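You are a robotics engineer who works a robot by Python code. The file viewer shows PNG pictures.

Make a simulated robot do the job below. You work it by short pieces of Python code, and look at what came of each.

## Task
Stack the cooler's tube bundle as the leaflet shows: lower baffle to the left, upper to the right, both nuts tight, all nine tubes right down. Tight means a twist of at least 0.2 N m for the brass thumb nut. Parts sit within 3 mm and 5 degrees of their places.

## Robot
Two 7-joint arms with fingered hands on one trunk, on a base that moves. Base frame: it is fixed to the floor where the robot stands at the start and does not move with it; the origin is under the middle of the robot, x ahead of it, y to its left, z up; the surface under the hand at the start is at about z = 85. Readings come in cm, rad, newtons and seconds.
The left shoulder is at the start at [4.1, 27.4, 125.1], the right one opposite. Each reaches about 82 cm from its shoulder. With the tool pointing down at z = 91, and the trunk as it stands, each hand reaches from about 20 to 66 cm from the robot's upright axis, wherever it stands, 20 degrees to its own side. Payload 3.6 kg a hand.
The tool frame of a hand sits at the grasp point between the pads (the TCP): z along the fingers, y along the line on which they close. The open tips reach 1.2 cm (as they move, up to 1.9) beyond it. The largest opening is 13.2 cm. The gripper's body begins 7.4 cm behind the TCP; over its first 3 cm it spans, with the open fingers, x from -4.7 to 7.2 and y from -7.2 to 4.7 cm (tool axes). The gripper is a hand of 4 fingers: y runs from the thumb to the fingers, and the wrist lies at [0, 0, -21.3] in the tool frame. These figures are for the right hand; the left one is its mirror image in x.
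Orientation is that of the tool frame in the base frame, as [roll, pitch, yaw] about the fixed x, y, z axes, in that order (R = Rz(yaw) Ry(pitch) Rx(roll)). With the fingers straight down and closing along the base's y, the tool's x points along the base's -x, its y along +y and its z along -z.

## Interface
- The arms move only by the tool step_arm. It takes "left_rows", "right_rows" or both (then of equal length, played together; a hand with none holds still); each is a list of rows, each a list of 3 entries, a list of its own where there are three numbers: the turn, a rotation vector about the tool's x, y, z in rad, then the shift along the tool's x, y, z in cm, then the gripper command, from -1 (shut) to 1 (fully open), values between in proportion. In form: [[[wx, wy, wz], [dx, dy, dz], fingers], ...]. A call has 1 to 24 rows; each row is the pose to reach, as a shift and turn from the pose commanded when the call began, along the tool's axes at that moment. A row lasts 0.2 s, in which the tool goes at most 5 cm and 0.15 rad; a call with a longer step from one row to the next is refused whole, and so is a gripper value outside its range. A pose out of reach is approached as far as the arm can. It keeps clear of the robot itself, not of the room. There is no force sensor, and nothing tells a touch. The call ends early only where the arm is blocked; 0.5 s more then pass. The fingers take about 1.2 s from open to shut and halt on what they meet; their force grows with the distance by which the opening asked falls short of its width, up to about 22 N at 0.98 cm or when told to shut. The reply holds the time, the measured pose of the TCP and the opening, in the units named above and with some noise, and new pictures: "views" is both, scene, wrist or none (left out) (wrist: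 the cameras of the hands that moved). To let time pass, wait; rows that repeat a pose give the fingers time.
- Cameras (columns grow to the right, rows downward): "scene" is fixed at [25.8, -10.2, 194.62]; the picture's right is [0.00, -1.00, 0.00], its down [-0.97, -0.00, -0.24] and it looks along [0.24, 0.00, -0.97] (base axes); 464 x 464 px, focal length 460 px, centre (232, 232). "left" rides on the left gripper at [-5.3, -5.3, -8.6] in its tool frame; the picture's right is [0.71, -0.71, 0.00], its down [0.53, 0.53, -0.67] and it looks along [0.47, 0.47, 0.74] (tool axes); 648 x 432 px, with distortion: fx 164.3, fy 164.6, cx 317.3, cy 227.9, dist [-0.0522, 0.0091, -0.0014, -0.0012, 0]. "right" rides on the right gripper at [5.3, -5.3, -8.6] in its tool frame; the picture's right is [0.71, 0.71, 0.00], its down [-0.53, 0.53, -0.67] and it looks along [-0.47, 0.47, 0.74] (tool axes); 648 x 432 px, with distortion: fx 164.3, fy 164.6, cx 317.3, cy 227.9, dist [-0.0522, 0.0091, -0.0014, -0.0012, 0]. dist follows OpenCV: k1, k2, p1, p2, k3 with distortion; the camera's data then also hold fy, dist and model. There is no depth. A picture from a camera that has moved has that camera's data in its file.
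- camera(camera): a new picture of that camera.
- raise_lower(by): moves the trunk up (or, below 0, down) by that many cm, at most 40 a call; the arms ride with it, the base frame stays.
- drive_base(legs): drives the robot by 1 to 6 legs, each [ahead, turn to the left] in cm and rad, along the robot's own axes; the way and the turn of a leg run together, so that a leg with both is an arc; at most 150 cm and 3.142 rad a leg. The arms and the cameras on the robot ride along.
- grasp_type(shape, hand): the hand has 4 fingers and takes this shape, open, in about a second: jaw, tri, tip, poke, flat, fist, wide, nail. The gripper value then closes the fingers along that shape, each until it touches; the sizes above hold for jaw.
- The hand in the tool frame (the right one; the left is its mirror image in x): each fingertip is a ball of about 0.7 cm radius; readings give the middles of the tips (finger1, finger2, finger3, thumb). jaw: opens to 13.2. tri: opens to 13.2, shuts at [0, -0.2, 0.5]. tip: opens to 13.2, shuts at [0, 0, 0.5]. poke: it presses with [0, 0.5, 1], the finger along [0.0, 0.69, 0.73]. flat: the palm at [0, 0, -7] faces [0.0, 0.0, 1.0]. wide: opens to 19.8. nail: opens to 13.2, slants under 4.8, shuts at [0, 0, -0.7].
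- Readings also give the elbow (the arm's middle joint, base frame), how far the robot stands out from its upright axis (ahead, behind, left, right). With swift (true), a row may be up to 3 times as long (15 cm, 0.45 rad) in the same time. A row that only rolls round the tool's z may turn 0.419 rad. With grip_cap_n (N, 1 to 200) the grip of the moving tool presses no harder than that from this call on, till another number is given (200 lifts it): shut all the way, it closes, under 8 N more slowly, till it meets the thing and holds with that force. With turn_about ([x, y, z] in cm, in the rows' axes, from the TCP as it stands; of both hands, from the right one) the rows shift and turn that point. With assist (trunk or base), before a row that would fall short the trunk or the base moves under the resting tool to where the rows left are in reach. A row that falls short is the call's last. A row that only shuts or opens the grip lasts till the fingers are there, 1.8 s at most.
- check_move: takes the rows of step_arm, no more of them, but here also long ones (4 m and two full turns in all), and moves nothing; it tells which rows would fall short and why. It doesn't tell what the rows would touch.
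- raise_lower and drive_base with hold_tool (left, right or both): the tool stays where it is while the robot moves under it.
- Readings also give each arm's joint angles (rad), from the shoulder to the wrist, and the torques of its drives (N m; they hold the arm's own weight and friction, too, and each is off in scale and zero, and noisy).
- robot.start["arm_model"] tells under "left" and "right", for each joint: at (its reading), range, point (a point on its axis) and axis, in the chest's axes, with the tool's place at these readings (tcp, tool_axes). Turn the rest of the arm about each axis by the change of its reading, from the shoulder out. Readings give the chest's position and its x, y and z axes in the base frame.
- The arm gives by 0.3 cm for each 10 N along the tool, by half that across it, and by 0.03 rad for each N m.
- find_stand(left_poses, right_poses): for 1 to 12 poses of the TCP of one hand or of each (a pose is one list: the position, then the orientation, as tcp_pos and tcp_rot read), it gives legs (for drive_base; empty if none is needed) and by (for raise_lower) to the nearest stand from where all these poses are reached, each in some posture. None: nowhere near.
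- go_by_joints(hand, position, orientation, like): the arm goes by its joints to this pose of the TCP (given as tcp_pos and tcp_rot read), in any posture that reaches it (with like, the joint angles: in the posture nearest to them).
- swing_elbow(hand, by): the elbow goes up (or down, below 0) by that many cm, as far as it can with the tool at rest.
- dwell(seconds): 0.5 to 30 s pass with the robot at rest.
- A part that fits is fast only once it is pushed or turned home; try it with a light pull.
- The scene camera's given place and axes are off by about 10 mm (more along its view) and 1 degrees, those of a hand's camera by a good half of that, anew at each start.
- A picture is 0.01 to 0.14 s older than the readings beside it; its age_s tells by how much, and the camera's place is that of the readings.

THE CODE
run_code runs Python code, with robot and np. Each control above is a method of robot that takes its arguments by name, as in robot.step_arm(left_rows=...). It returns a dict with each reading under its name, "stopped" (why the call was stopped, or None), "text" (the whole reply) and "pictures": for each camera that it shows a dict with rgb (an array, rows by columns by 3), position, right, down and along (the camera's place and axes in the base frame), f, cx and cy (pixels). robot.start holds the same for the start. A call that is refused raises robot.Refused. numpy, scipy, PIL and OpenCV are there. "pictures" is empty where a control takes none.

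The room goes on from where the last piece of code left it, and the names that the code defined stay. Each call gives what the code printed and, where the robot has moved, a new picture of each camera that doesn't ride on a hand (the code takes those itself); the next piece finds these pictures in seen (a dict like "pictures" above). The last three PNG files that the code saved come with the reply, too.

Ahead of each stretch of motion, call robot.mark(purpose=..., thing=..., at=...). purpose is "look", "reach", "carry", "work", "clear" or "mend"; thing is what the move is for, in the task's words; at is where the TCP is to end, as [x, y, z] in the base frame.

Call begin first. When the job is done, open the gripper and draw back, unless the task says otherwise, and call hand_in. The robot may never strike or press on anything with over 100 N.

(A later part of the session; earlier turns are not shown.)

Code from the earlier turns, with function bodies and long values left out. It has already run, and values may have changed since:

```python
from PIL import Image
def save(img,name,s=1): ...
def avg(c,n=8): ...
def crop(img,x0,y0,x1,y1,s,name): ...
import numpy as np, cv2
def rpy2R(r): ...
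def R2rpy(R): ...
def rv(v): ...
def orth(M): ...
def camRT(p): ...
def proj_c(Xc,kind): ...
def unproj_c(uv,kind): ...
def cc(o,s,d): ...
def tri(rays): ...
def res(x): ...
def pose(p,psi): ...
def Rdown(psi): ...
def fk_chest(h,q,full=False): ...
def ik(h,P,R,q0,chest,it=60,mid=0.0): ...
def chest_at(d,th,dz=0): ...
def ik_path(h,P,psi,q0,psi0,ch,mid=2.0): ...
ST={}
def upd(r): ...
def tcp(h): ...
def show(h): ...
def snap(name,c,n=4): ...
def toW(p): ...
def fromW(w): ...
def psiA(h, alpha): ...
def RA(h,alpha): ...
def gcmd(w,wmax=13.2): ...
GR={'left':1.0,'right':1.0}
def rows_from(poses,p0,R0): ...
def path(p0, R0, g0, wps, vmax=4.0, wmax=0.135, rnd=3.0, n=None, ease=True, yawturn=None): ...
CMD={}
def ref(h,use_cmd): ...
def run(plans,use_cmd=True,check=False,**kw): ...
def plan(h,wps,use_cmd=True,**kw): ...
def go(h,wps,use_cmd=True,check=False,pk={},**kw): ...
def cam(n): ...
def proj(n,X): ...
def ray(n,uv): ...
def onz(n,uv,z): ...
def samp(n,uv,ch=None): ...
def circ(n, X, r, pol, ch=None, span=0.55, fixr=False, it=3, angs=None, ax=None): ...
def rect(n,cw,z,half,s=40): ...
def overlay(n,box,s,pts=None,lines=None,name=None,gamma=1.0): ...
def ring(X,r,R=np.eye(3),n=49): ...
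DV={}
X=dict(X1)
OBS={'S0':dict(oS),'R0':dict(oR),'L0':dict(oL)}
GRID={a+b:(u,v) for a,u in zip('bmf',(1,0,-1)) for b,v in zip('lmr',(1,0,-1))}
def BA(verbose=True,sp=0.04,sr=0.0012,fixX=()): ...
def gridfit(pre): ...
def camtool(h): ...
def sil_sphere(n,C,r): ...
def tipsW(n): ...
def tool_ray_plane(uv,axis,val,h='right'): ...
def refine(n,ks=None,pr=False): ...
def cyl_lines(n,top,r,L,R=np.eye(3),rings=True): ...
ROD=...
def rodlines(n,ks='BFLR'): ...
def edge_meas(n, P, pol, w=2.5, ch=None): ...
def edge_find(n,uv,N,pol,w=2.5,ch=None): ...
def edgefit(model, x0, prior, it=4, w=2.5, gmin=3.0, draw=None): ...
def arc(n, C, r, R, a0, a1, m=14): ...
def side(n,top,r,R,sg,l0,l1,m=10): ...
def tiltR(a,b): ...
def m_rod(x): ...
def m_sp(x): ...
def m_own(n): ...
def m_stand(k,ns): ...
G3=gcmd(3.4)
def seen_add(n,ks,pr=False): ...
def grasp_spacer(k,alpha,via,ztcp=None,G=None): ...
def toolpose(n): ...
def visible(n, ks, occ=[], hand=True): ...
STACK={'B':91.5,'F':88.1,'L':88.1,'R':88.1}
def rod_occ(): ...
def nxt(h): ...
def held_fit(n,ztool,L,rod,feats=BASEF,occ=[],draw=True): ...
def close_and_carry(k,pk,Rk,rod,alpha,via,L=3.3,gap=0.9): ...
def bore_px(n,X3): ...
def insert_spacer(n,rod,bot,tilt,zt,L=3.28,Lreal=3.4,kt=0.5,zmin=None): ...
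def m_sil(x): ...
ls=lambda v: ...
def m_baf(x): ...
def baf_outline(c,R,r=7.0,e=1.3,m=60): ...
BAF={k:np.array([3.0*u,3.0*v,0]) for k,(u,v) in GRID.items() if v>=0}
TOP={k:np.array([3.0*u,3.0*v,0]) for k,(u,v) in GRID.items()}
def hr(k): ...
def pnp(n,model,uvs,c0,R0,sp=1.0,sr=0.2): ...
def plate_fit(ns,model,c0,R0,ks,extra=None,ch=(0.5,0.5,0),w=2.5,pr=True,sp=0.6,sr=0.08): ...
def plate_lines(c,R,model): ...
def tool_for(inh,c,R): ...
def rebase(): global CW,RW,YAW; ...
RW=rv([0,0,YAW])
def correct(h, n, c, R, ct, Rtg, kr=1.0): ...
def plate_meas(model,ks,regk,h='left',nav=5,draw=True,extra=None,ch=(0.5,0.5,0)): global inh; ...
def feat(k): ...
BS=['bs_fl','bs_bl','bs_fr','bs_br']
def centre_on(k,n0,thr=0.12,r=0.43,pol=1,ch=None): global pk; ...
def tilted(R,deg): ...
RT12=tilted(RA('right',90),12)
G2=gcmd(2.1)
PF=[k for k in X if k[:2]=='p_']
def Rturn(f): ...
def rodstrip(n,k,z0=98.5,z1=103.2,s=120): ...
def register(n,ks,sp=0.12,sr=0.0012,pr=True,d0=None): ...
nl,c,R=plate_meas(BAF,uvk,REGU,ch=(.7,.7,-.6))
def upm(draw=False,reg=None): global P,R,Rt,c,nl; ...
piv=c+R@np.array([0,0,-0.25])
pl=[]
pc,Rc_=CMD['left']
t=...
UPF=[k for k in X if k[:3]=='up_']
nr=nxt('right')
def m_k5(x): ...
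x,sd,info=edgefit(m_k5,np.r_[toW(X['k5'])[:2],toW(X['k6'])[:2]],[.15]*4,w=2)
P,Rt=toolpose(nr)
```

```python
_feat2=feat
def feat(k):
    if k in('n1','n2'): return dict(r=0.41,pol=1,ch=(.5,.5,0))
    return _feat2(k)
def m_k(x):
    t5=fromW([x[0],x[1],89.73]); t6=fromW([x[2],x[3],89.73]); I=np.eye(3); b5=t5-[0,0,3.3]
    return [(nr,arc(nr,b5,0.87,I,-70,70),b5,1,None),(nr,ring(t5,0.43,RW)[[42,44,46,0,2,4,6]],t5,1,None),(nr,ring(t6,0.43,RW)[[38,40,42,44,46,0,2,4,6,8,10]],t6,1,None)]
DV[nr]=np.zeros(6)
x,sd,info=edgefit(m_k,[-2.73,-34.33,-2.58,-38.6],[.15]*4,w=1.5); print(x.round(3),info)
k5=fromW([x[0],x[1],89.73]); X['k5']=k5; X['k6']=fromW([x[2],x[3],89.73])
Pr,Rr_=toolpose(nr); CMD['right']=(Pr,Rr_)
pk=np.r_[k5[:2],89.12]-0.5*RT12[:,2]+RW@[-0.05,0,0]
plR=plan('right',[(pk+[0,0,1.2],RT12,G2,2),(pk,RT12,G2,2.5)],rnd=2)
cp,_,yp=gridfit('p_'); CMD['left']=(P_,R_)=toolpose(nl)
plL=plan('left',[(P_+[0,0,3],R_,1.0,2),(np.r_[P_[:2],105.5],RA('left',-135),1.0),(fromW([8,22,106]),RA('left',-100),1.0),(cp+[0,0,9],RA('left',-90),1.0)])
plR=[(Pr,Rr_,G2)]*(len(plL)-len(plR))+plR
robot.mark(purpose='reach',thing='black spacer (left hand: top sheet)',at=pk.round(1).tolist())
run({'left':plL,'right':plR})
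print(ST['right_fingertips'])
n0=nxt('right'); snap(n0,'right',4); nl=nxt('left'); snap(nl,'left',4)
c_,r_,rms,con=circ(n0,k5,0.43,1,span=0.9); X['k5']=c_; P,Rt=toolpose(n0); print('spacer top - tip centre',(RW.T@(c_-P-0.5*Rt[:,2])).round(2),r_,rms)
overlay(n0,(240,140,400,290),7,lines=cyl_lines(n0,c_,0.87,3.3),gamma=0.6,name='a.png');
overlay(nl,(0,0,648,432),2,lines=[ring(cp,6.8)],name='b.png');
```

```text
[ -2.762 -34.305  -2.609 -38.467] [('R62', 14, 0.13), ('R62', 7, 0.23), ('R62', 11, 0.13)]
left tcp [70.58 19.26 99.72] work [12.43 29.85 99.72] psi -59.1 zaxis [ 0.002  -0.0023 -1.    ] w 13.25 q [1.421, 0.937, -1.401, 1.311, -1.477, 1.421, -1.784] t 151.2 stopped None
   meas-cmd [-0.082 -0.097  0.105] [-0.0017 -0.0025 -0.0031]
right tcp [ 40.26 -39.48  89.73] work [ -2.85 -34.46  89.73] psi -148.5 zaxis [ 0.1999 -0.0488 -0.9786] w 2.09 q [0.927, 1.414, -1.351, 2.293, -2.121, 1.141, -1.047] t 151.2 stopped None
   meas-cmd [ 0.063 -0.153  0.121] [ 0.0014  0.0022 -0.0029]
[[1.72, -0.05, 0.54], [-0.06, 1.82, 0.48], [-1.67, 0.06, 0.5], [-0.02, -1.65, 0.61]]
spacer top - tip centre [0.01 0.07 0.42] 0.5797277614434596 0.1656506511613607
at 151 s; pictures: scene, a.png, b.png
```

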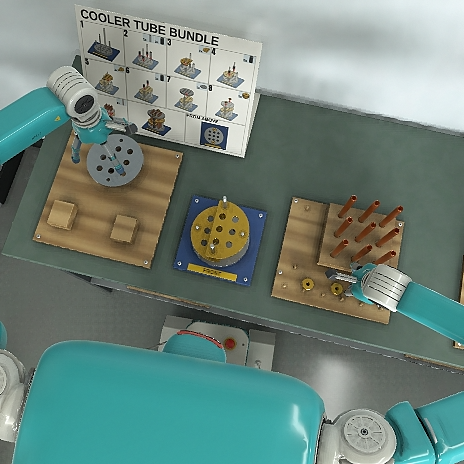

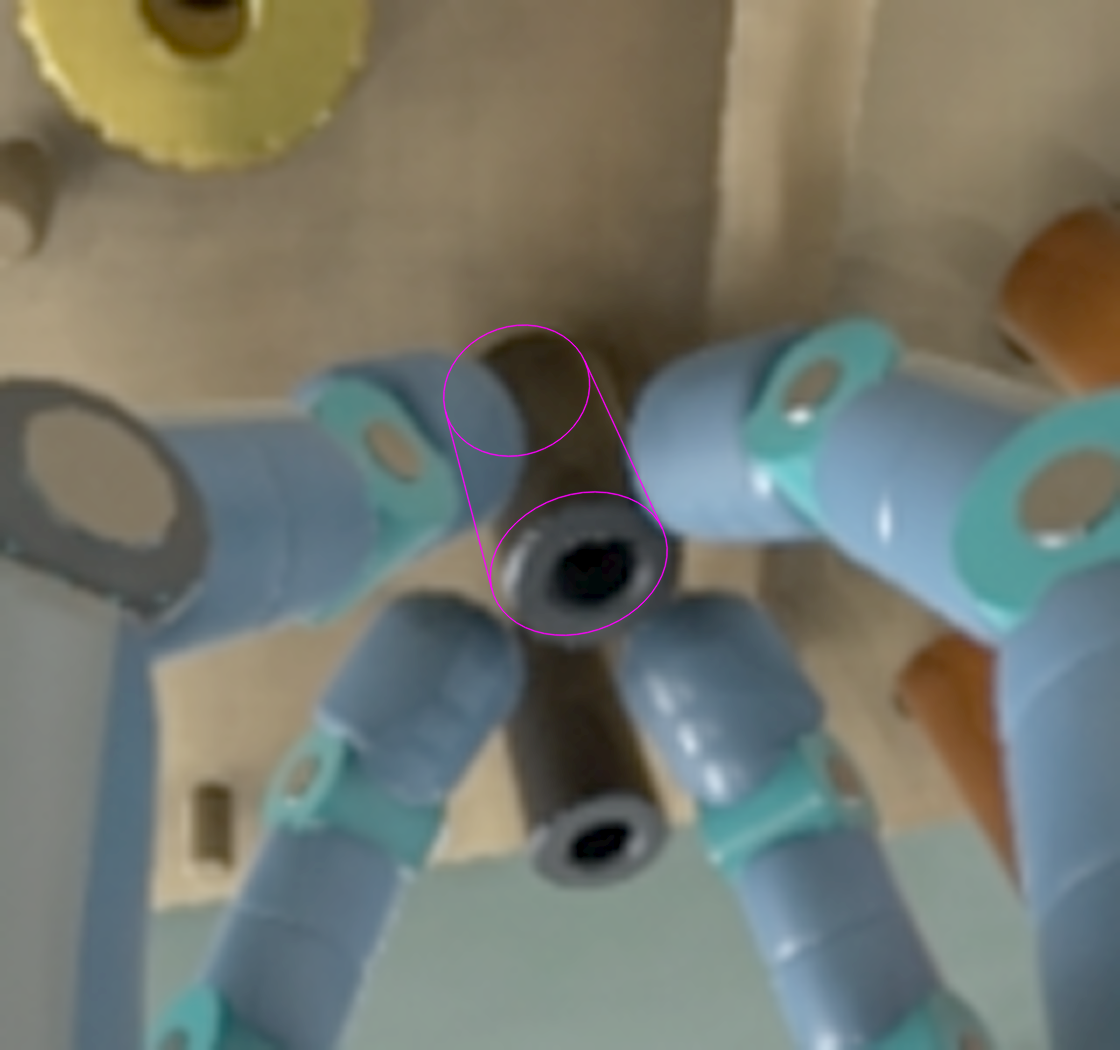

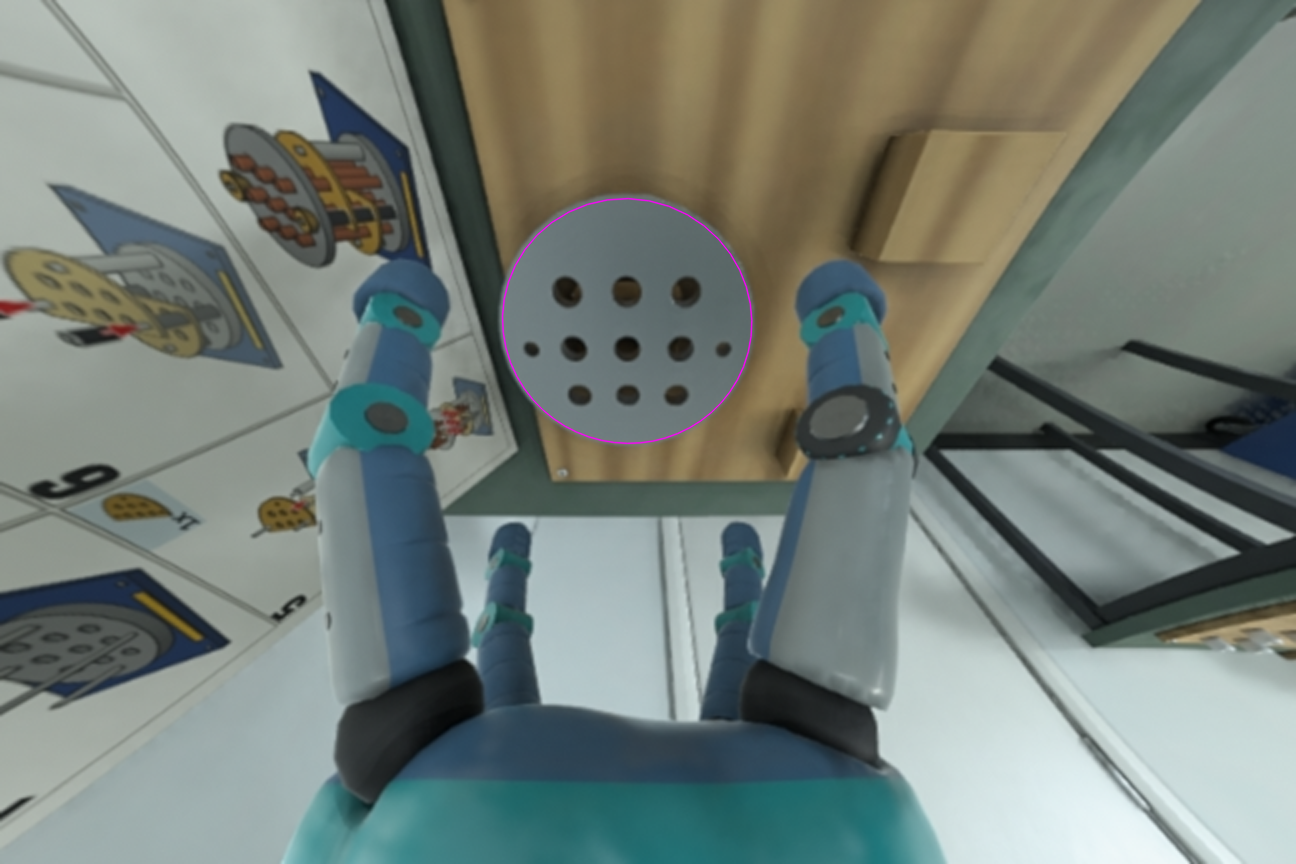

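```python
pc,Rc_=CMD['right']; p1=pc+[0,0,-0.22]+RW@[0.03,0.05,0]
run({'right':[(p1,Rc_,G2)]})
n0=nxt('right'); snap(n0,'right',3)
run({'right':[(p1,Rc_,-1.0)]},grip_cap_n=7); print(ST['right_fingertips'])
n1=nxt('right'); snap(n1,'right',3)
robot.mark(purpose='carry',thing='black spacer onto the back rod',at=fromW([5.4,0,99.5]).round(1).tolist())
run({'right':[(p1+RW@[-0.05*z,0,z],Rc_,-1) for z in(0.5,1.5,3,4.5)]}); print(ST['right_fingertips'])
n2=nxt('right'); snap(n2,'right',4)
Image.fromarray(np.hstack([overlay(m,(280,170,370,250),5,gamma=0.6) for m in(n0,n1,n2)])).save('a.png')
```

```text
right tcp [ 40.3  -39.57  89.53] work [ -2.79 -34.54  89.53] psi -148.5 zaxis [ 0.1999 -0.0488 -0.9786] w 2.09 q [0.923, 1.408, -1.351, 2.288, -2.124, 1.138, -1.049] t 151.7 stopped None
   meas-cmd [ 0.093 -0.281  0.141] [ 0.0014  0.0022 -0.0029]
right tcp [ 40.28 -39.57  89.48] work [ -2.81 -34.54  89.48] psi -148.5 zaxis [ 0.1999 -0.0488 -0.9786] w 1.36 q [0.922, 1.408, -1.353, 2.288, -2.128, 1.138, -1.047] t 152.6 stopped None
   meas-cmd [ 0.074 -0.285  0.091] [ 0.0014  0.0022 -0.0029]
[[1.41, 0.07, 0.55], [-0.01, 1.36, 0.49], [-1.31, 0.02, 0.54], [-0.02, -1.3, 0.52]]
right tcp [ 40.23 -39.4   93.97] work [ -2.9  -34.39  93.97] psi -148.5 zaxis [ 0.1999 -0.0488 -0.9786] w 1.48 q [0.997, 1.482, -1.293, 2.36, -1.997, 1.194, -1.072] t 153.9 stopped None
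   meas-cmd [ 0.209 -0.132  0.081] [ 0.0014  0.0022 -0.0029]
[[1.41, 0.07, 0.55], [-0.01, 1.36, 0.49], [-1.31, 0.02, 0.54], [-0.02, -1.3, 0.52]]
at 154 s; pictures: scene, a.png
```

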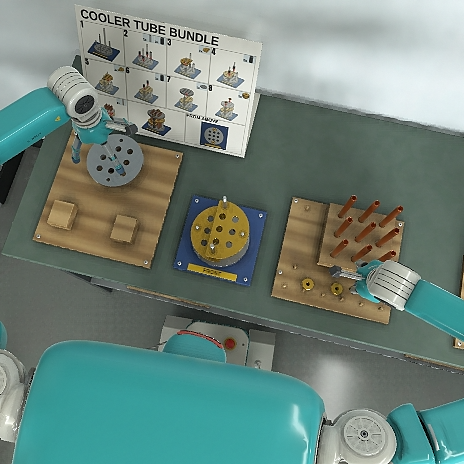

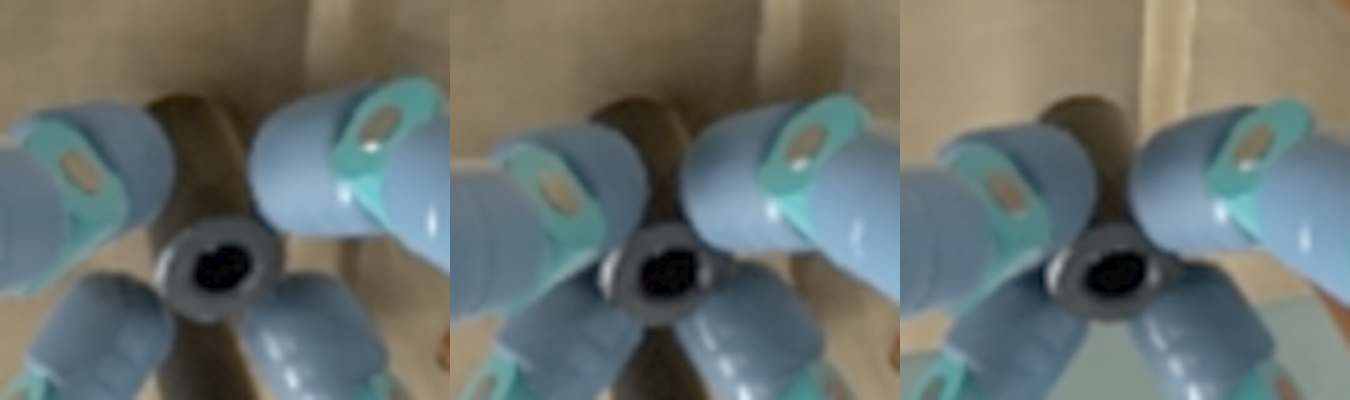

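```python
for k in 'BF': ROD[k][2]=102.55
def held_fit2(n,top_t,L,feats,draw=True):
    register(n,visible(n,feats,rod_occ()))
    P,Rt=toolpose(n); t0=toW(P+Rt@top_t)
    x,sd,info=edgefit(m_own(n),np.r_[t0,0,0,0.87,L,0.43],[.2,.2,.005,.05,.05,.02,.02,.03],w=3)
    top=fromW(x[:3]); Rs=tiltR(x[3],x[4]); bot=toW(top-Rs[:,2]*x[6])
    print('tool',toW(P).round(2),'top',x[:3].round(3),'tilt',x[3:5].round(3),'r',x[5].round(3),'bottom',bot.round(3),[i[1:] for i in info])
    if draw: overlay(n,(200,80,440,290),5,lines=cyl_lines(n,top,x[5],x[6],Rs)+rodlines(n,'BF'),gamma=0.7,name='a.png')
    return bot,x[3:5],x[:3]
def top_in_tool(n,uv,dz):
    P,Rt=toolpose(n); return Rt.T@(onz(n,[uv],P[2]+dz)[0]-P)
top_t=top_in_tool(n2,(280+(1115-900)/5,170+273/5),0.22); print(top_t)
def carry_tilted(rod,top_t,via):
    tgt=fromW(ROD[rod]+[0,0,3.3+0.8])-RT12@top_t
    go('right',via+[(tgt+[0,0,2.0],RT12,-1),(tgt,RT12,-1,1.3)],use_cmd=False)
    n=nxt('right'); snap(n,'right',5); return n
n=carry_tilted('B',top_t,[(fromW([-4,-27,103]),RT12,-1),(fromW([-1,-14,108]),RT12,-1)])
FE=BS+['lo_bl','lo_ml','lo_fl']+UPF+['ls_fr']
bot,tilt,top=held_fit2(n,top_t,3.28,FE); print(list(OBS[n]))
```

```text
[ 0.07156426  0.07698773 -0.20263679]
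right tcp [ 56.41  -7.92 106.3 ] work [  5.22   0.06 106.3 ] psi -148.0 zaxis [ 0.2066 -0.0502 -0.9771] w 1.38 q [1.616, 0.421, -1.25, 1.573, -1.717, 1.59, -0.817] t 157.2 stopped None
   meas-cmd [-0.115  0.058 -0.13 ] [ 0.0001 -0.0048  0.0042]
R68 reg 8 med 0.25 max 0.42 [-0.    -0.     0.     0.075  0.007 -0.011]
tool [  5.19   0.16 106.37] top [  5.284   0.102 106.587] tilt [-0.08   0.002] r 0.864 bottom [  5.546   0.094 103.319] [(24, 0.49), (14, 0.09), (6, 0.36), (6, 0.54)]
['bs_fl', 'bs_bl', 'lo_bl', 'lo_ml', 'lo_fl', 'up_bm', 'up_mm', 'up_fm']
at 157 s; pictures: scene, a.png
```

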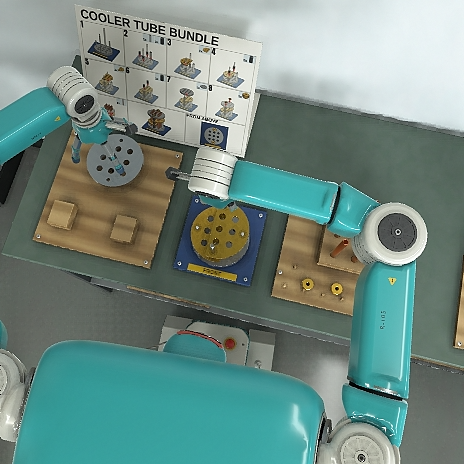

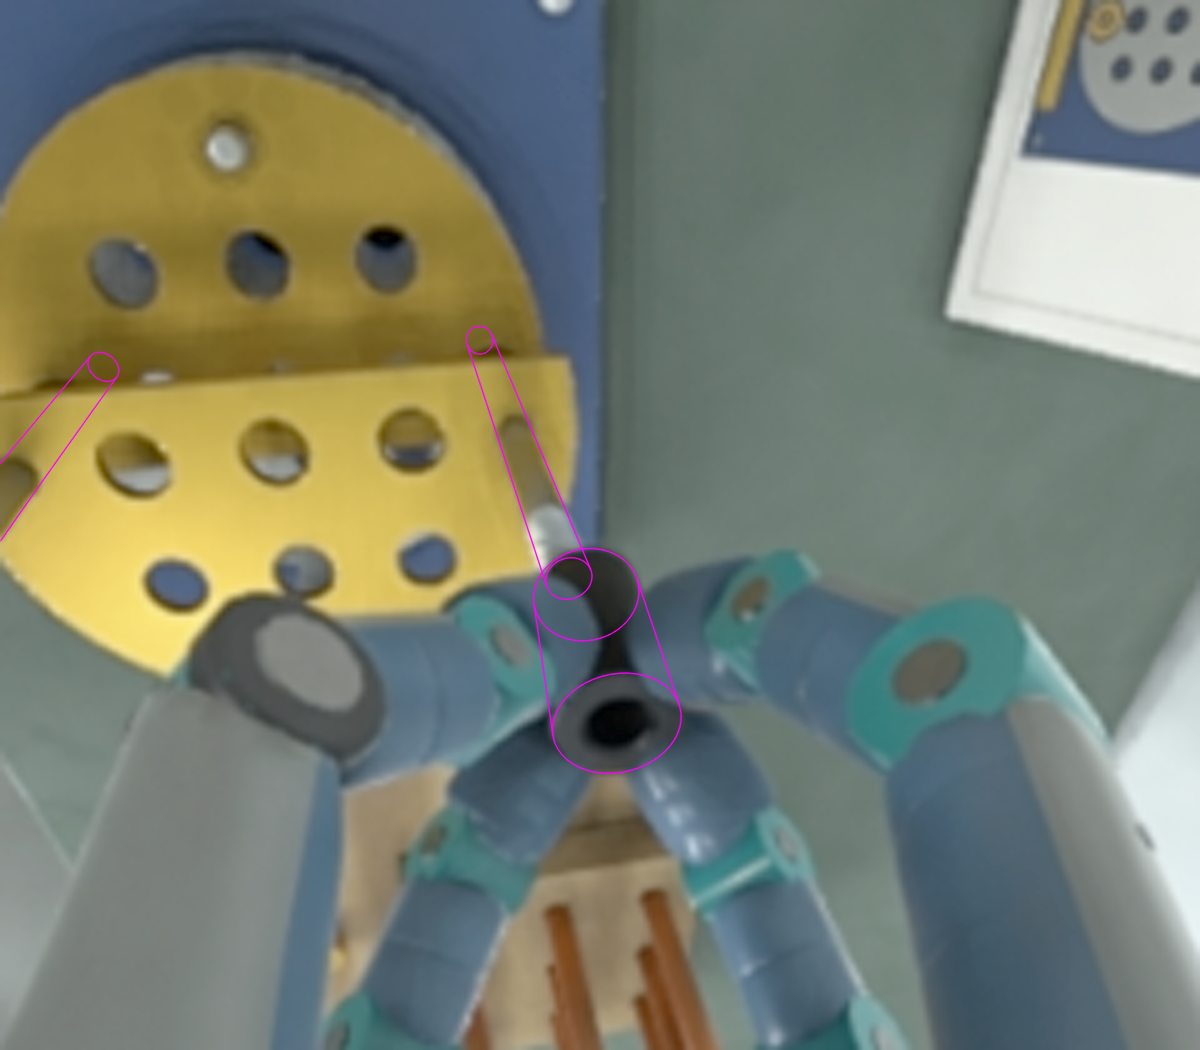

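```python
ok=insert_spacer(n,'B',bot,tilt,-0.22,kt=1.0); print(ok,STACK)
```

```text
right tcp [ 56.31  -7.91 104.17] work [  5.13   0.05 104.17] psi -148.3 zaxis [ 0.1317 -0.0354 -0.9907] w 1.38 q [1.576, 0.401, -1.258, 1.511, -1.684, 1.578, -0.871] t 158.8 stopped None
   meas-cmd [-0.313  0.145  0.091] [-0.0058 -0.0073  0.0069]
slip px [0 0] corr 0.93
right tcp [56.47 -8.08 99.5 ] work [ 5.32 -0.08 99.5 ] psi -148.3 zaxis [ 0.1317 -0.0354 -0.9907] w 1.37 q [1.508, 0.374, -1.318, 1.497, -1.752, 1.508, -0.867] t 160.0 stopped None
   meas-cmd [-0.116  0.019  0.26 ] [-0.0058 -0.0073  0.0069]
right tcp [56.48 -8.09 99.52] work [ 5.33 -0.09 99.52] psi -148.3 zaxis [ 0.1317 -0.0354 -0.9907] w 3.3 q [1.51, 0.375, -1.316, 1.497, -1.752, 1.508, -0.867] t 161.2 stopped None
   meas-cmd [-0.104  0.011  0.28 ] [-0.0058 -0.0073  0.0069]
True {'B': 99.36, 'F': 95.96, 'L': 92.05, 'R': 95.96}
at 161 s; pictures: scene, b.png
```

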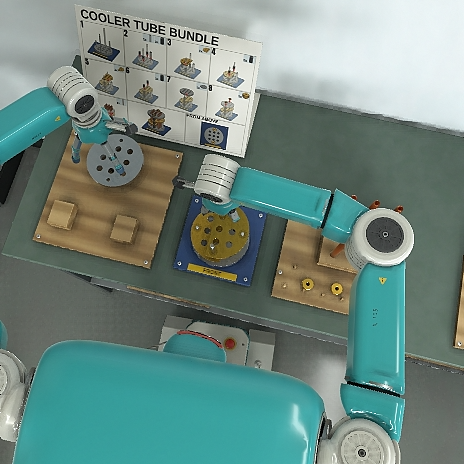

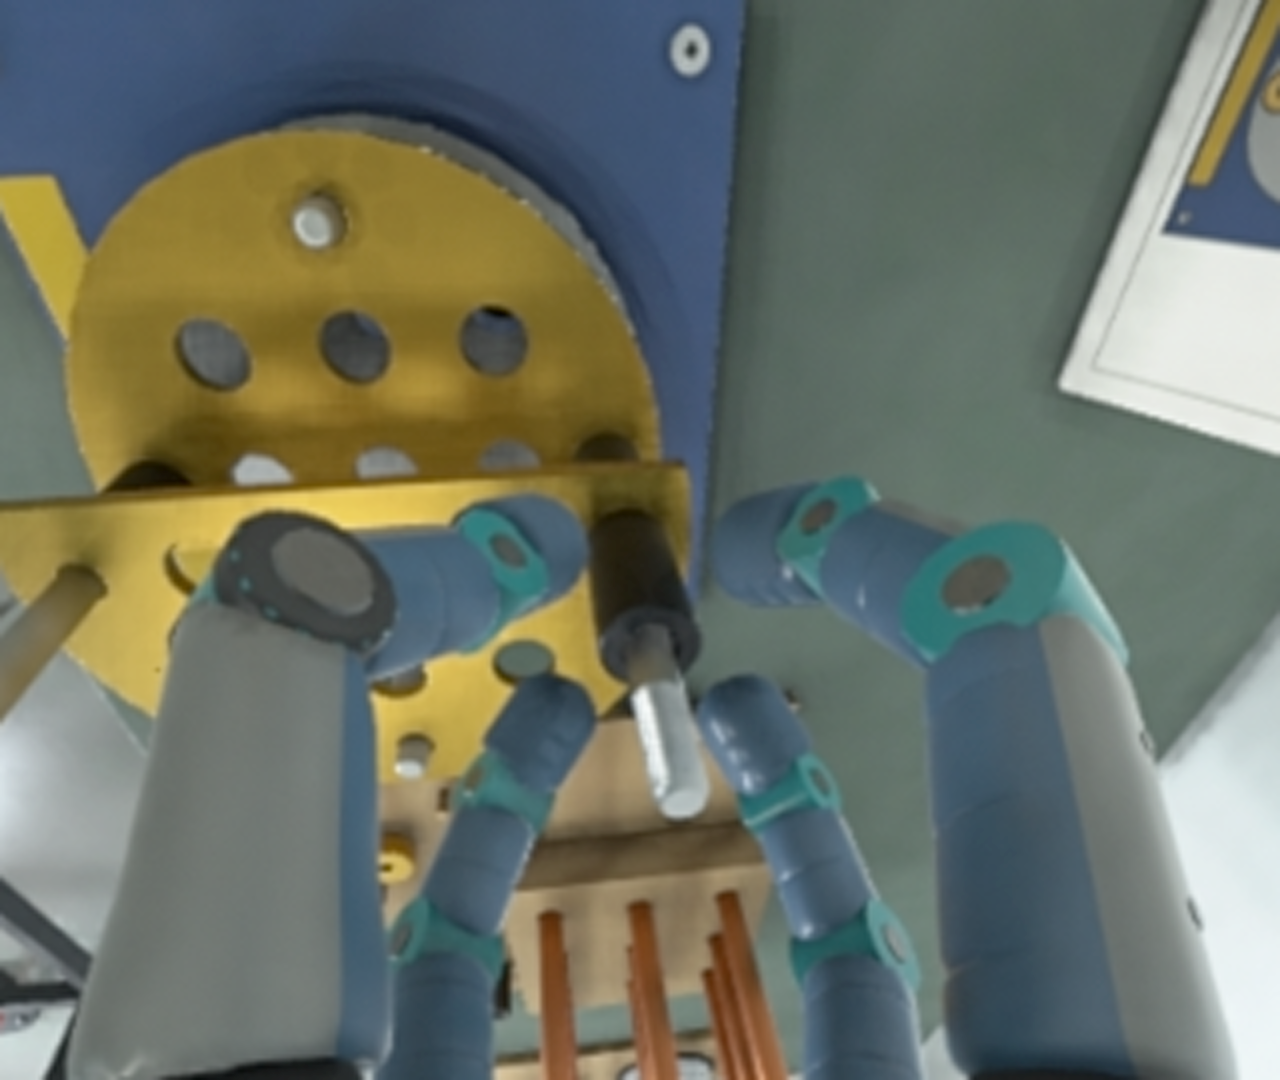

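```python
pc,Rc_=CMD['right']=tcp('right')
k6=fromW([-2.52,-38.55,89.73]); pw=k6+[0,0,2.6]+RW@[-0.15,0,0]
robot.mark(purpose='reach',thing='last black spacer',at=(k6+[0,0,-0.2]).round(1).tolist())
go('right',[(np.r_[pc[:2],105.7],Rc_,G3),(fromW([-2,-14,106.5]),RT12,G2),(fromW([-6,-33,102]),RT12,G2),(pw+RW@[-0.5,0,2.5],RT12,G2),(pw,RT12,G2,1.3)])
print(ST['right_fingertips'])
nr=nxt('right'); snap(nr,'right',5)
def m_k(x):
    t5=fromW([x[0],x[1],89.73]); I=np.eye(3); b5=t5-[0,0,3.3]
    return [(nr,arc(nr,b5,0.87,I,-70,70),b5,1,None),(nr,ring(t5,0.43,RW)[[42,44,46,0,2,4,6]],t5,1,None)]
x,sd,info=edgefit(m_k,toW(k6)[:2],[.2]*2,w=2.5); print(x.round(3),info); k6=fromW([x[0],x[1],89.73]); print(toW(toolpose(nr)[0]))
overlay(nr,(270,150,370,260),9,lines=cyl_lines(nr,k6,0.87,3.3)+[np.linspace(fromW([-0.55,-33,89.33]),fromW([-0.55,-39.5,89.33]),9)],gamma=0.6,name='a.png');
```

```text
right tcp [ 39.24 -43.37  91.78] work [ -2.91 -38.48  91.78] psi -148.5 zaxis [ 0.2004 -0.0496 -0.9785] w 1.96 q [0.826, 1.557, -1.218, 2.295, -2.021, 1.094, -1.206] t 164.7 stopped None
   meas-cmd [-0.236  0.071 -0.55 ] [ 0.0007  0.0015 -0.0031]
[[1.67, -0.04, 0.44], [0.01, 1.71, 0.51], [-1.68, -0.01, 0.53], [-0.04, -1.69, 0.65]]
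[ -2.472 -38.548] [('R71', 14, 0.2), ('R71', 7, 0.19)]
[ -2.97210791 -38.3847198   91.80822242]
at 165 s; pictures: scene, a.png
```

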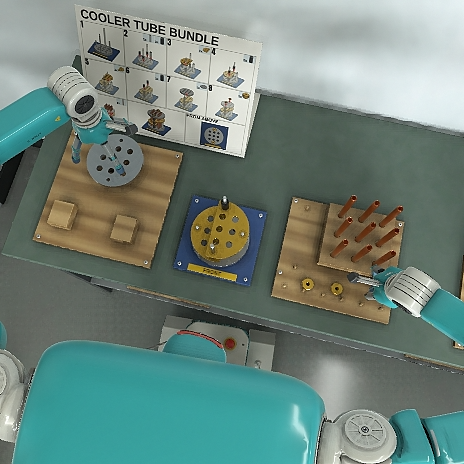

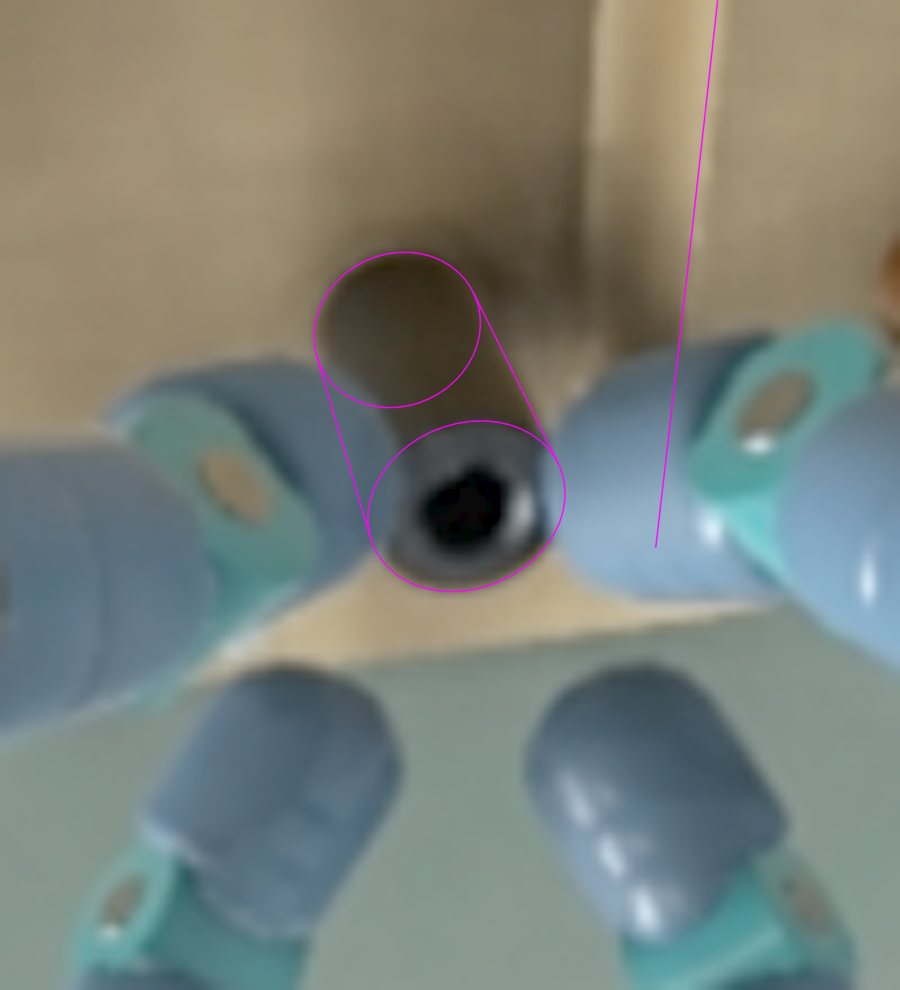

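```python
Pr,Rr_=toolpose(nr); CMD['right']=(Pr,Rr_)
pk=np.r_[k6[:2],89.0]-0.5*RT12[:,2]+RW@[-0.12,0.03,0]
go('right',[(pk+[0,0,1.3],RT12,G2,1.5),(pk,RT12,G2,2.5)],pk=dict(rnd=2))
n0=nxt('right'); snap(n0,'right',3)
p1,Rc_=CMD['right']
run({'right':[(p1,Rc_,-1.0)]},grip_cap_n=7); print(ST['right_fingertips'])
n1=nxt('right'); snap(n1,'right',3); zg=toolpose(n1)[0][2]
robot.mark(purpose='carry',thing='black spacer onto the front rod',at=fromW([-5.4,0,99.4]).round(1).tolist())
run({'right':[(p1+RW@[-0.08*z,0,z],Rc_,-1) for z in(0.5,1.5,3,4.5)]}); print(ST['right_fingertips'],zg)
n2=nxt('right'); snap(n2,'right',4)
Image.fromarray(np.hstack([overlay(m,(280,170,370,250),5,gamma=0.6) for m in(n0,n1,n2)])).save('a.png')
```

```text
right tcp [ 39.3  -43.48  89.64] work [ -2.82 -38.57  89.64] psi -148.6 zaxis [ 0.2003 -0.05   -0.9785] w 1.97 q [0.791, 1.515, -1.236, 2.255, -2.077, 1.072, -1.197] t 166.1 stopped None
   meas-cmd [-0.126 -0.053  0.151] [ 0.0007  0.0015 -0.0051]
right tcp [ 39.28 -43.49  89.62] work [ -2.84 -38.59  89.62] psi -148.6 zaxis [ 0.1986 -0.0511 -0.9787] w 1.14 q [0.791, 1.515, -1.237, 2.255, -2.079, 1.072, -1.197] t 167.1 stopped None
   meas-cmd [-0.143 -0.068  0.131] [-0.0007  0.0029 -0.0051]
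[[1.41, 0.01, 0.51], [0.07, 1.36, 0.65], [-1.24, 0.07, 0.62], [-0.09, -1.21, 0.54]]
right tcp [ 39.1  -43.5   94.09] work [ -3.01 -38.64  94.09] psi -148.6 zaxis [ 0.2008 -0.0509 -0.9783] w 1.19 q [0.853, 1.602, -1.178, 2.328, -1.953, 1.121, -1.223] t 168.3 stopped None
   meas-cmd [ 0.044 -0.121  0.101] [ 0.      0.0008 -0.0052]
[[1.41, 0.01, 0.51], [0.01, 1.43, 0.44], [-1.18, 0.01, 0.43], [-0.09, -1.21, 0.54]] 89.63321593100868
at 168 s; pictures: scene, a.png
```

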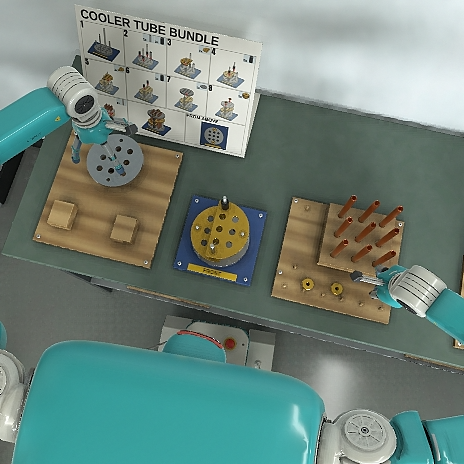

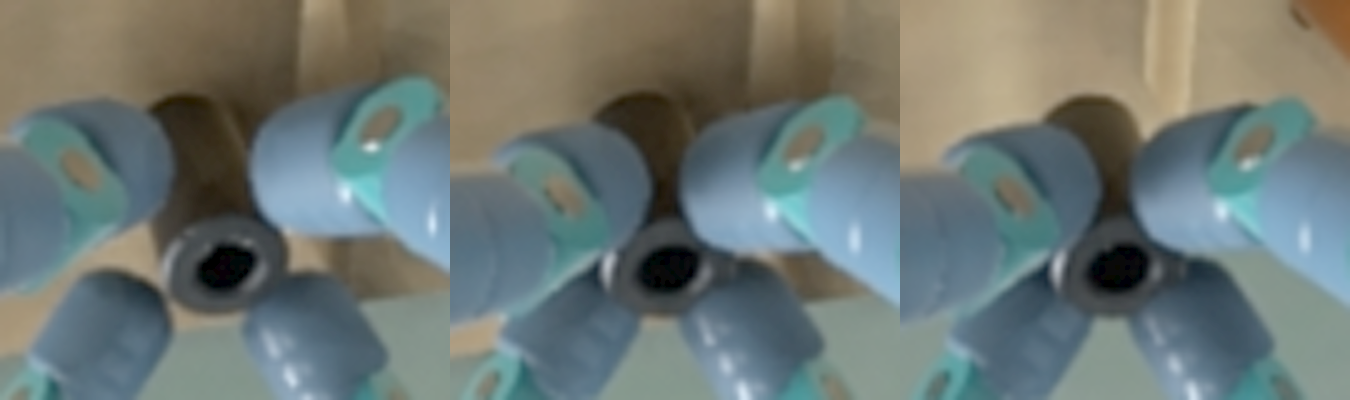

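```python
top_t=top_in_tool(n2,(280+(1119-900)/5,170+269/5),0.13); print(top_t)
RT7=tilted(RA('right',90),7.5)
tgt=fromW(ROD['F']+[0,0,3.3+0.9])-RT7@top_t
go('right',[(fromW([-5,-30,103]),RT12,-1),(fromW([-5.5,-14,108]),RT7,-1),(tgt+[0,0,2.0],RT7,-1),(tgt,RT7,-1,1.3)],use_cmd=False)
n=nxt('right'); snap(n,'right',5)
bot,tilt,top=held_fit2(n,top_t,3.28,FE); print(list(OBS[n]))
```

```text
[ 0.09846664  0.12836811 -0.09921171]
right tcp [ 45.81  -5.2  106.87] work [ -5.72   0.15 106.87] psi -148.5 zaxis [ 0.1263 -0.0311 -0.9915] w 1.31 q [1.606, 0.401, -1.197, 1.873, -1.625, 1.665, -0.503] t 171.6 stopped None
   meas-cmd [-0.173  0.129  0.239] [-0.0001  0.0005  0.0025]
R75 reg 8 med 0.08 max 0.18 [-0.     0.     0.     0.091 -0.054  0.04 ]
tool [ -5.69   0.22 106.83] top [ -5.544   0.13  106.946] tilt [-0.032 -0.009] r 0.871 bottom [ -5.44    0.159 103.669] [(24, 0.54), (14, 0.12), (6, 0.34), (6, 0.61)]
['bs_fl', 'bs_bl', 'lo_bl', 'lo_ml', 'lo_fl', 'up_bm', 'up_mm', 'up_fm']
at 172 s; pictures: scene, a.png
```

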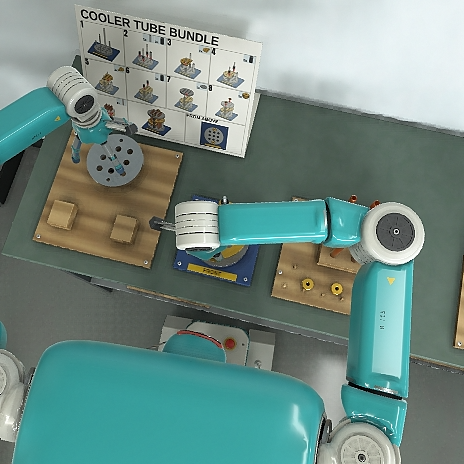

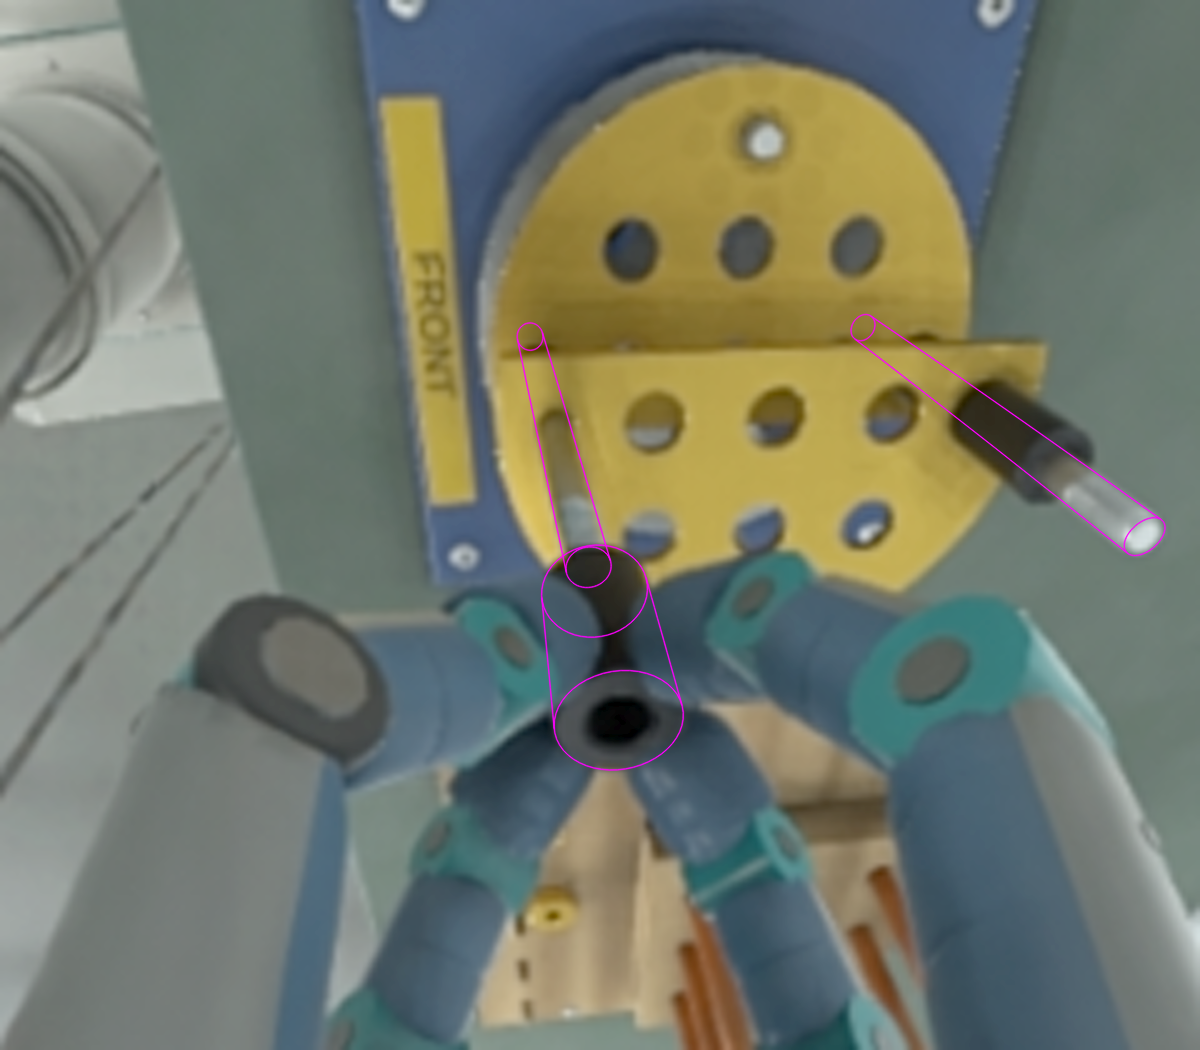

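```python
ok=insert_spacer(n,'F',bot,tilt,-0.3,kt=1.0); print(ok,STACK)
register('R40',['n2']); register('R62',['n2']); register('R3',['rs_fl','n1','n2','bs_fr','rs_bl'])
def tri2(d):
    return tri([(lambda t,dd:(t,dd[0]))(*ray(n_,uv)) for n_,uv in d.items()])
pegA=tri2({'R40':(120+544/2.8,327/2.8),'R62':(120+351/2.8,442/2.8),'R3':(290+160/9,150+1005/9)}); print('peg by n2',toW(pegA).round(2))
for nm,n_,uv in(('mid','R62',(120+296/2.8,221/2.8)),('n1','R3',(290+120/9,150+527/9)),('mid','R3',(290+150/9,150+790/9))): print(nm,toW(onz(n_,[uv],pegA[2])[0]).round(2))
def m_nut(n_):
    def m(x):
        t=fromW(x[:3]); I=np.eye(3); b=t-[0,0,x[4]]
        return [(n_,arc(n_,b,x[3],I,-70,70),b,-1,(1,1,-2)),(n_,arc(n_,t,x[3],I,100,260),t,-1,(1,1,-2)),(n_,arc(n_,t,0.41,I,0,345,24),t,1,(.5,.5,0))]
    return m
for n_,k in(('R3','n1'),('R3','n2'),('R9','n1')):
    x,sd,info=edgefit(m_nut(n_),np.r_[toW(X[k]),1.33,1.5],[.1,.1,.01,.1,.4],w=3); print(n_,k,x.round(2),[i[1:] for i in info])
overlay('R36',(140,190,240,270),8,name='a.png');
```

```text
right tcp [ 45.93  -5.39 104.05] work [ -5.56  -0.01 104.05] psi -148.6 zaxis [ 0.0963 -0.0297 -0.9949] w 1.23 q [1.559, 0.393, -1.236, 1.857, -1.653, 1.634, -0.524] t 173.3 stopped None
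   meas-cmd [-0.151  0.105  0.132] [ 0.0028 -0.0018  0.0028]
slip px [0 0] corr 0.97
right tcp [45.97 -5.3  99.48] work [-5.54  0.09 99.48] psi -148.4 zaxis [ 0.0983 -0.0306 -0.9947] w 1.29 q [1.491, 0.37, -1.314, 1.848, -1.745, 1.573, -0.524] t 174.6 stopped None
   meas-cmd [-0.134  0.202  0.32 ] [ 0.0021 -0.0039  0.0056]
right tcp [45.97 -5.32 99.44] work [-5.53  0.07 99.44] psi -148.5 zaxis [ 0.0982 -0.0308 -0.9947] w 3.27 q [1.491, 0.37, -1.314, 1.85, -1.747, 1.573, -0.522] t 175.8 stopped None
   meas-cmd [-0.129  0.182  0.28 ] [ 0.0021 -0.0039  0.0036]
True {'B': 99.36, 'F': 99.36, 'L': 92.05, 'R': 95.96}
R40 reg 1 med 0.01 max 0.01 [-0.     0.     0.    -0.033 -0.024 -0.006]
R62 reg 1 med 0.03 max 0.03 [-0.    -0.    -0.     0.098 -0.065  0.001]
R3 reg 5 med 0.07 max 0.25 [ 0.    -0.     0.     0.009  0.021  0.009]
peg by n2 [ -7.51 -31.15  88.11]
mid [ -7.34 -26.72  88.11]
n1 [ -7.6  -21.76  88.11]
mid [ -7.48 -26.25  88.11]
R3 n1 [ -6.03 -22.75  87.93   1.27   1.1 ] [(14, 0.54), (14, 0.21), (24, 0.17)]
R3 n2 [ -5.52 -29.58  87.93   1.27   0.97] [(14, 0.36), (14, 0.16), (24, 0.21)]
R9 n1 [ -6.04 -22.81  87.93   1.24   1.81] [(2, 0.2), (12, 0.74), (24, 0.39)]
at 176 s; pictures: scene, b.png, a.png
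```

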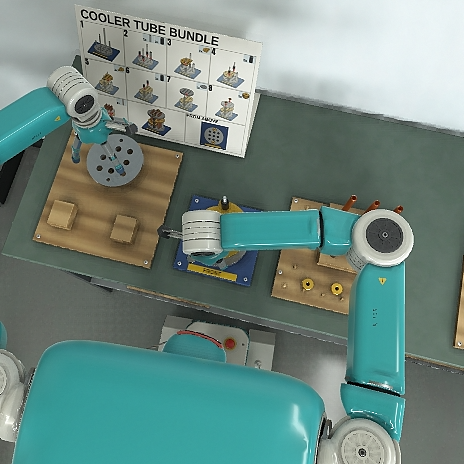

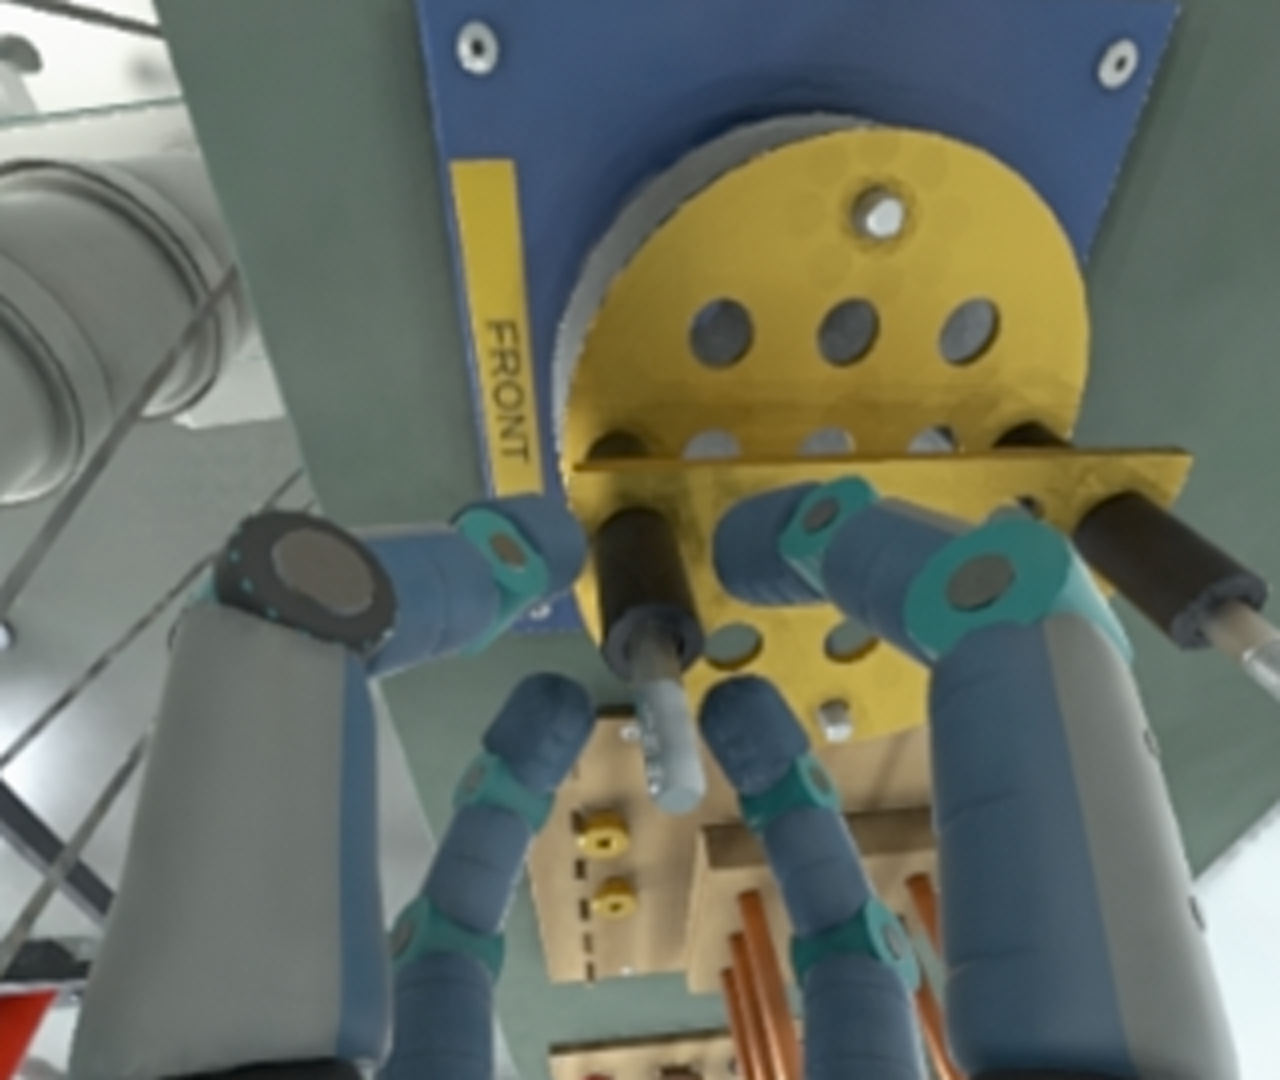

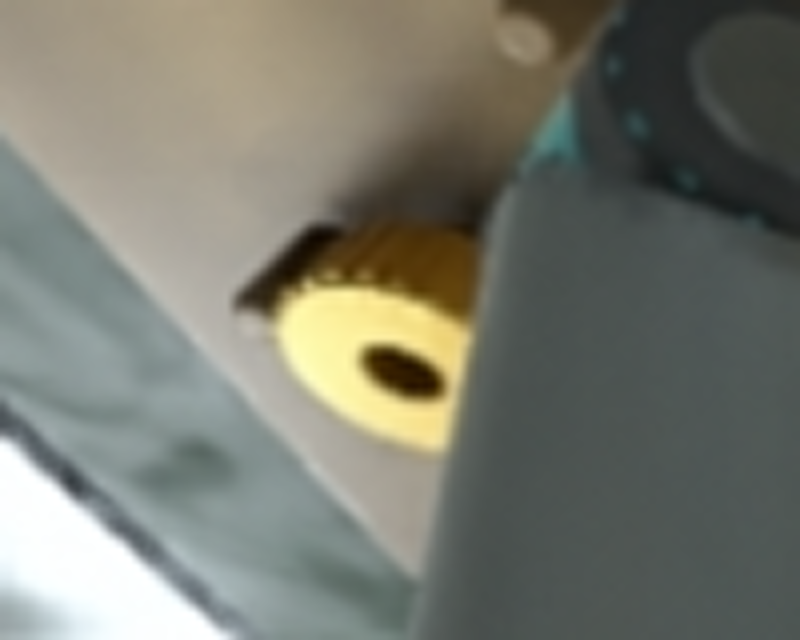

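```python
pc,Rc_=CMD['right']; Rn=RA('right',147)
robot.mark(purpose='reach',thing='first thumb nut (wait above it)',at=(X['n1']+[0,0,5]).round(1).tolist())
go('right',[(np.r_[pc[:2],105.5],Rc_,G3),(fromW([-6,-14,104]),RA('right',120),G3),(X['n1']+[0,0,5],Rn,G3)])
robot.mark(purpose='reach',thing='top sheet',at=cp.round(1).tolist())
r=upd(robot.grasp_type(shape='wide',hand='left')); print(ST['left_fingertips'],ST['left_gripper_width'],ST['time']); GR['left']=1.0
nl=nxt('left'); snap(nl,'left',4); nr=nxt('right'); snap(nr,'right',5)
register(nl,PF); cp,Rp=plate_fit([nl],TOP,cp,RW,{nl:list(TOP)},ch=None)
print(toW(toolpose(nl)[0]))
overlay(nl,(0,0,648,432),2,lines=plate_lines(cp,Rp,TOP),name='a.png');
overlay(nr,(200,100,440,300),5,{k:X[k] for k in('n1','n2')},name='c.png');
```

```text
right tcp [ 39.92 -27.29  92.84] work [ -6.12 -22.71  92.84] psi -91.9 zaxis [-0.0024  0.0051 -1.    ] w 3.3 q [1.108, 1.061, -1.307, 2.264, -1.833, 1.426, -1.841] t 178.3 stopped None
   meas-cmd [-0.085  0.028 -0.086] [ 0.0044  0.0036 -0.0001]
[[-10.2, 0.05, -1.59], [0.04, 10.27, -1.58], [10.4, -0.01, -1.81], [0.05, -10.0, -1.39]] 19.06 179.2
L78 reg 11 med 0.05 max 0.16 [ 0.     0.    -0.     0.027  0.009  0.034]
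plate [12.517 29.955 90.609] rot(work) [0.0005 0.0006 0.0003] r [0.727 0.417] sd [0.004 0.007 0.017 0.004 0.003 0.001] [(24, 0.06), (24, 0.13), (24, 0.13), (24, 0.09), (24, 0.12), (24, 0.15), (24, 0.08), (24, 0.08), (24, 0.14), (24, 0.11), (24, 0.1)]
[12.43066812 29.82699109 99.69860421]
at 179 s; pictures: scene, a.png, c.png
```

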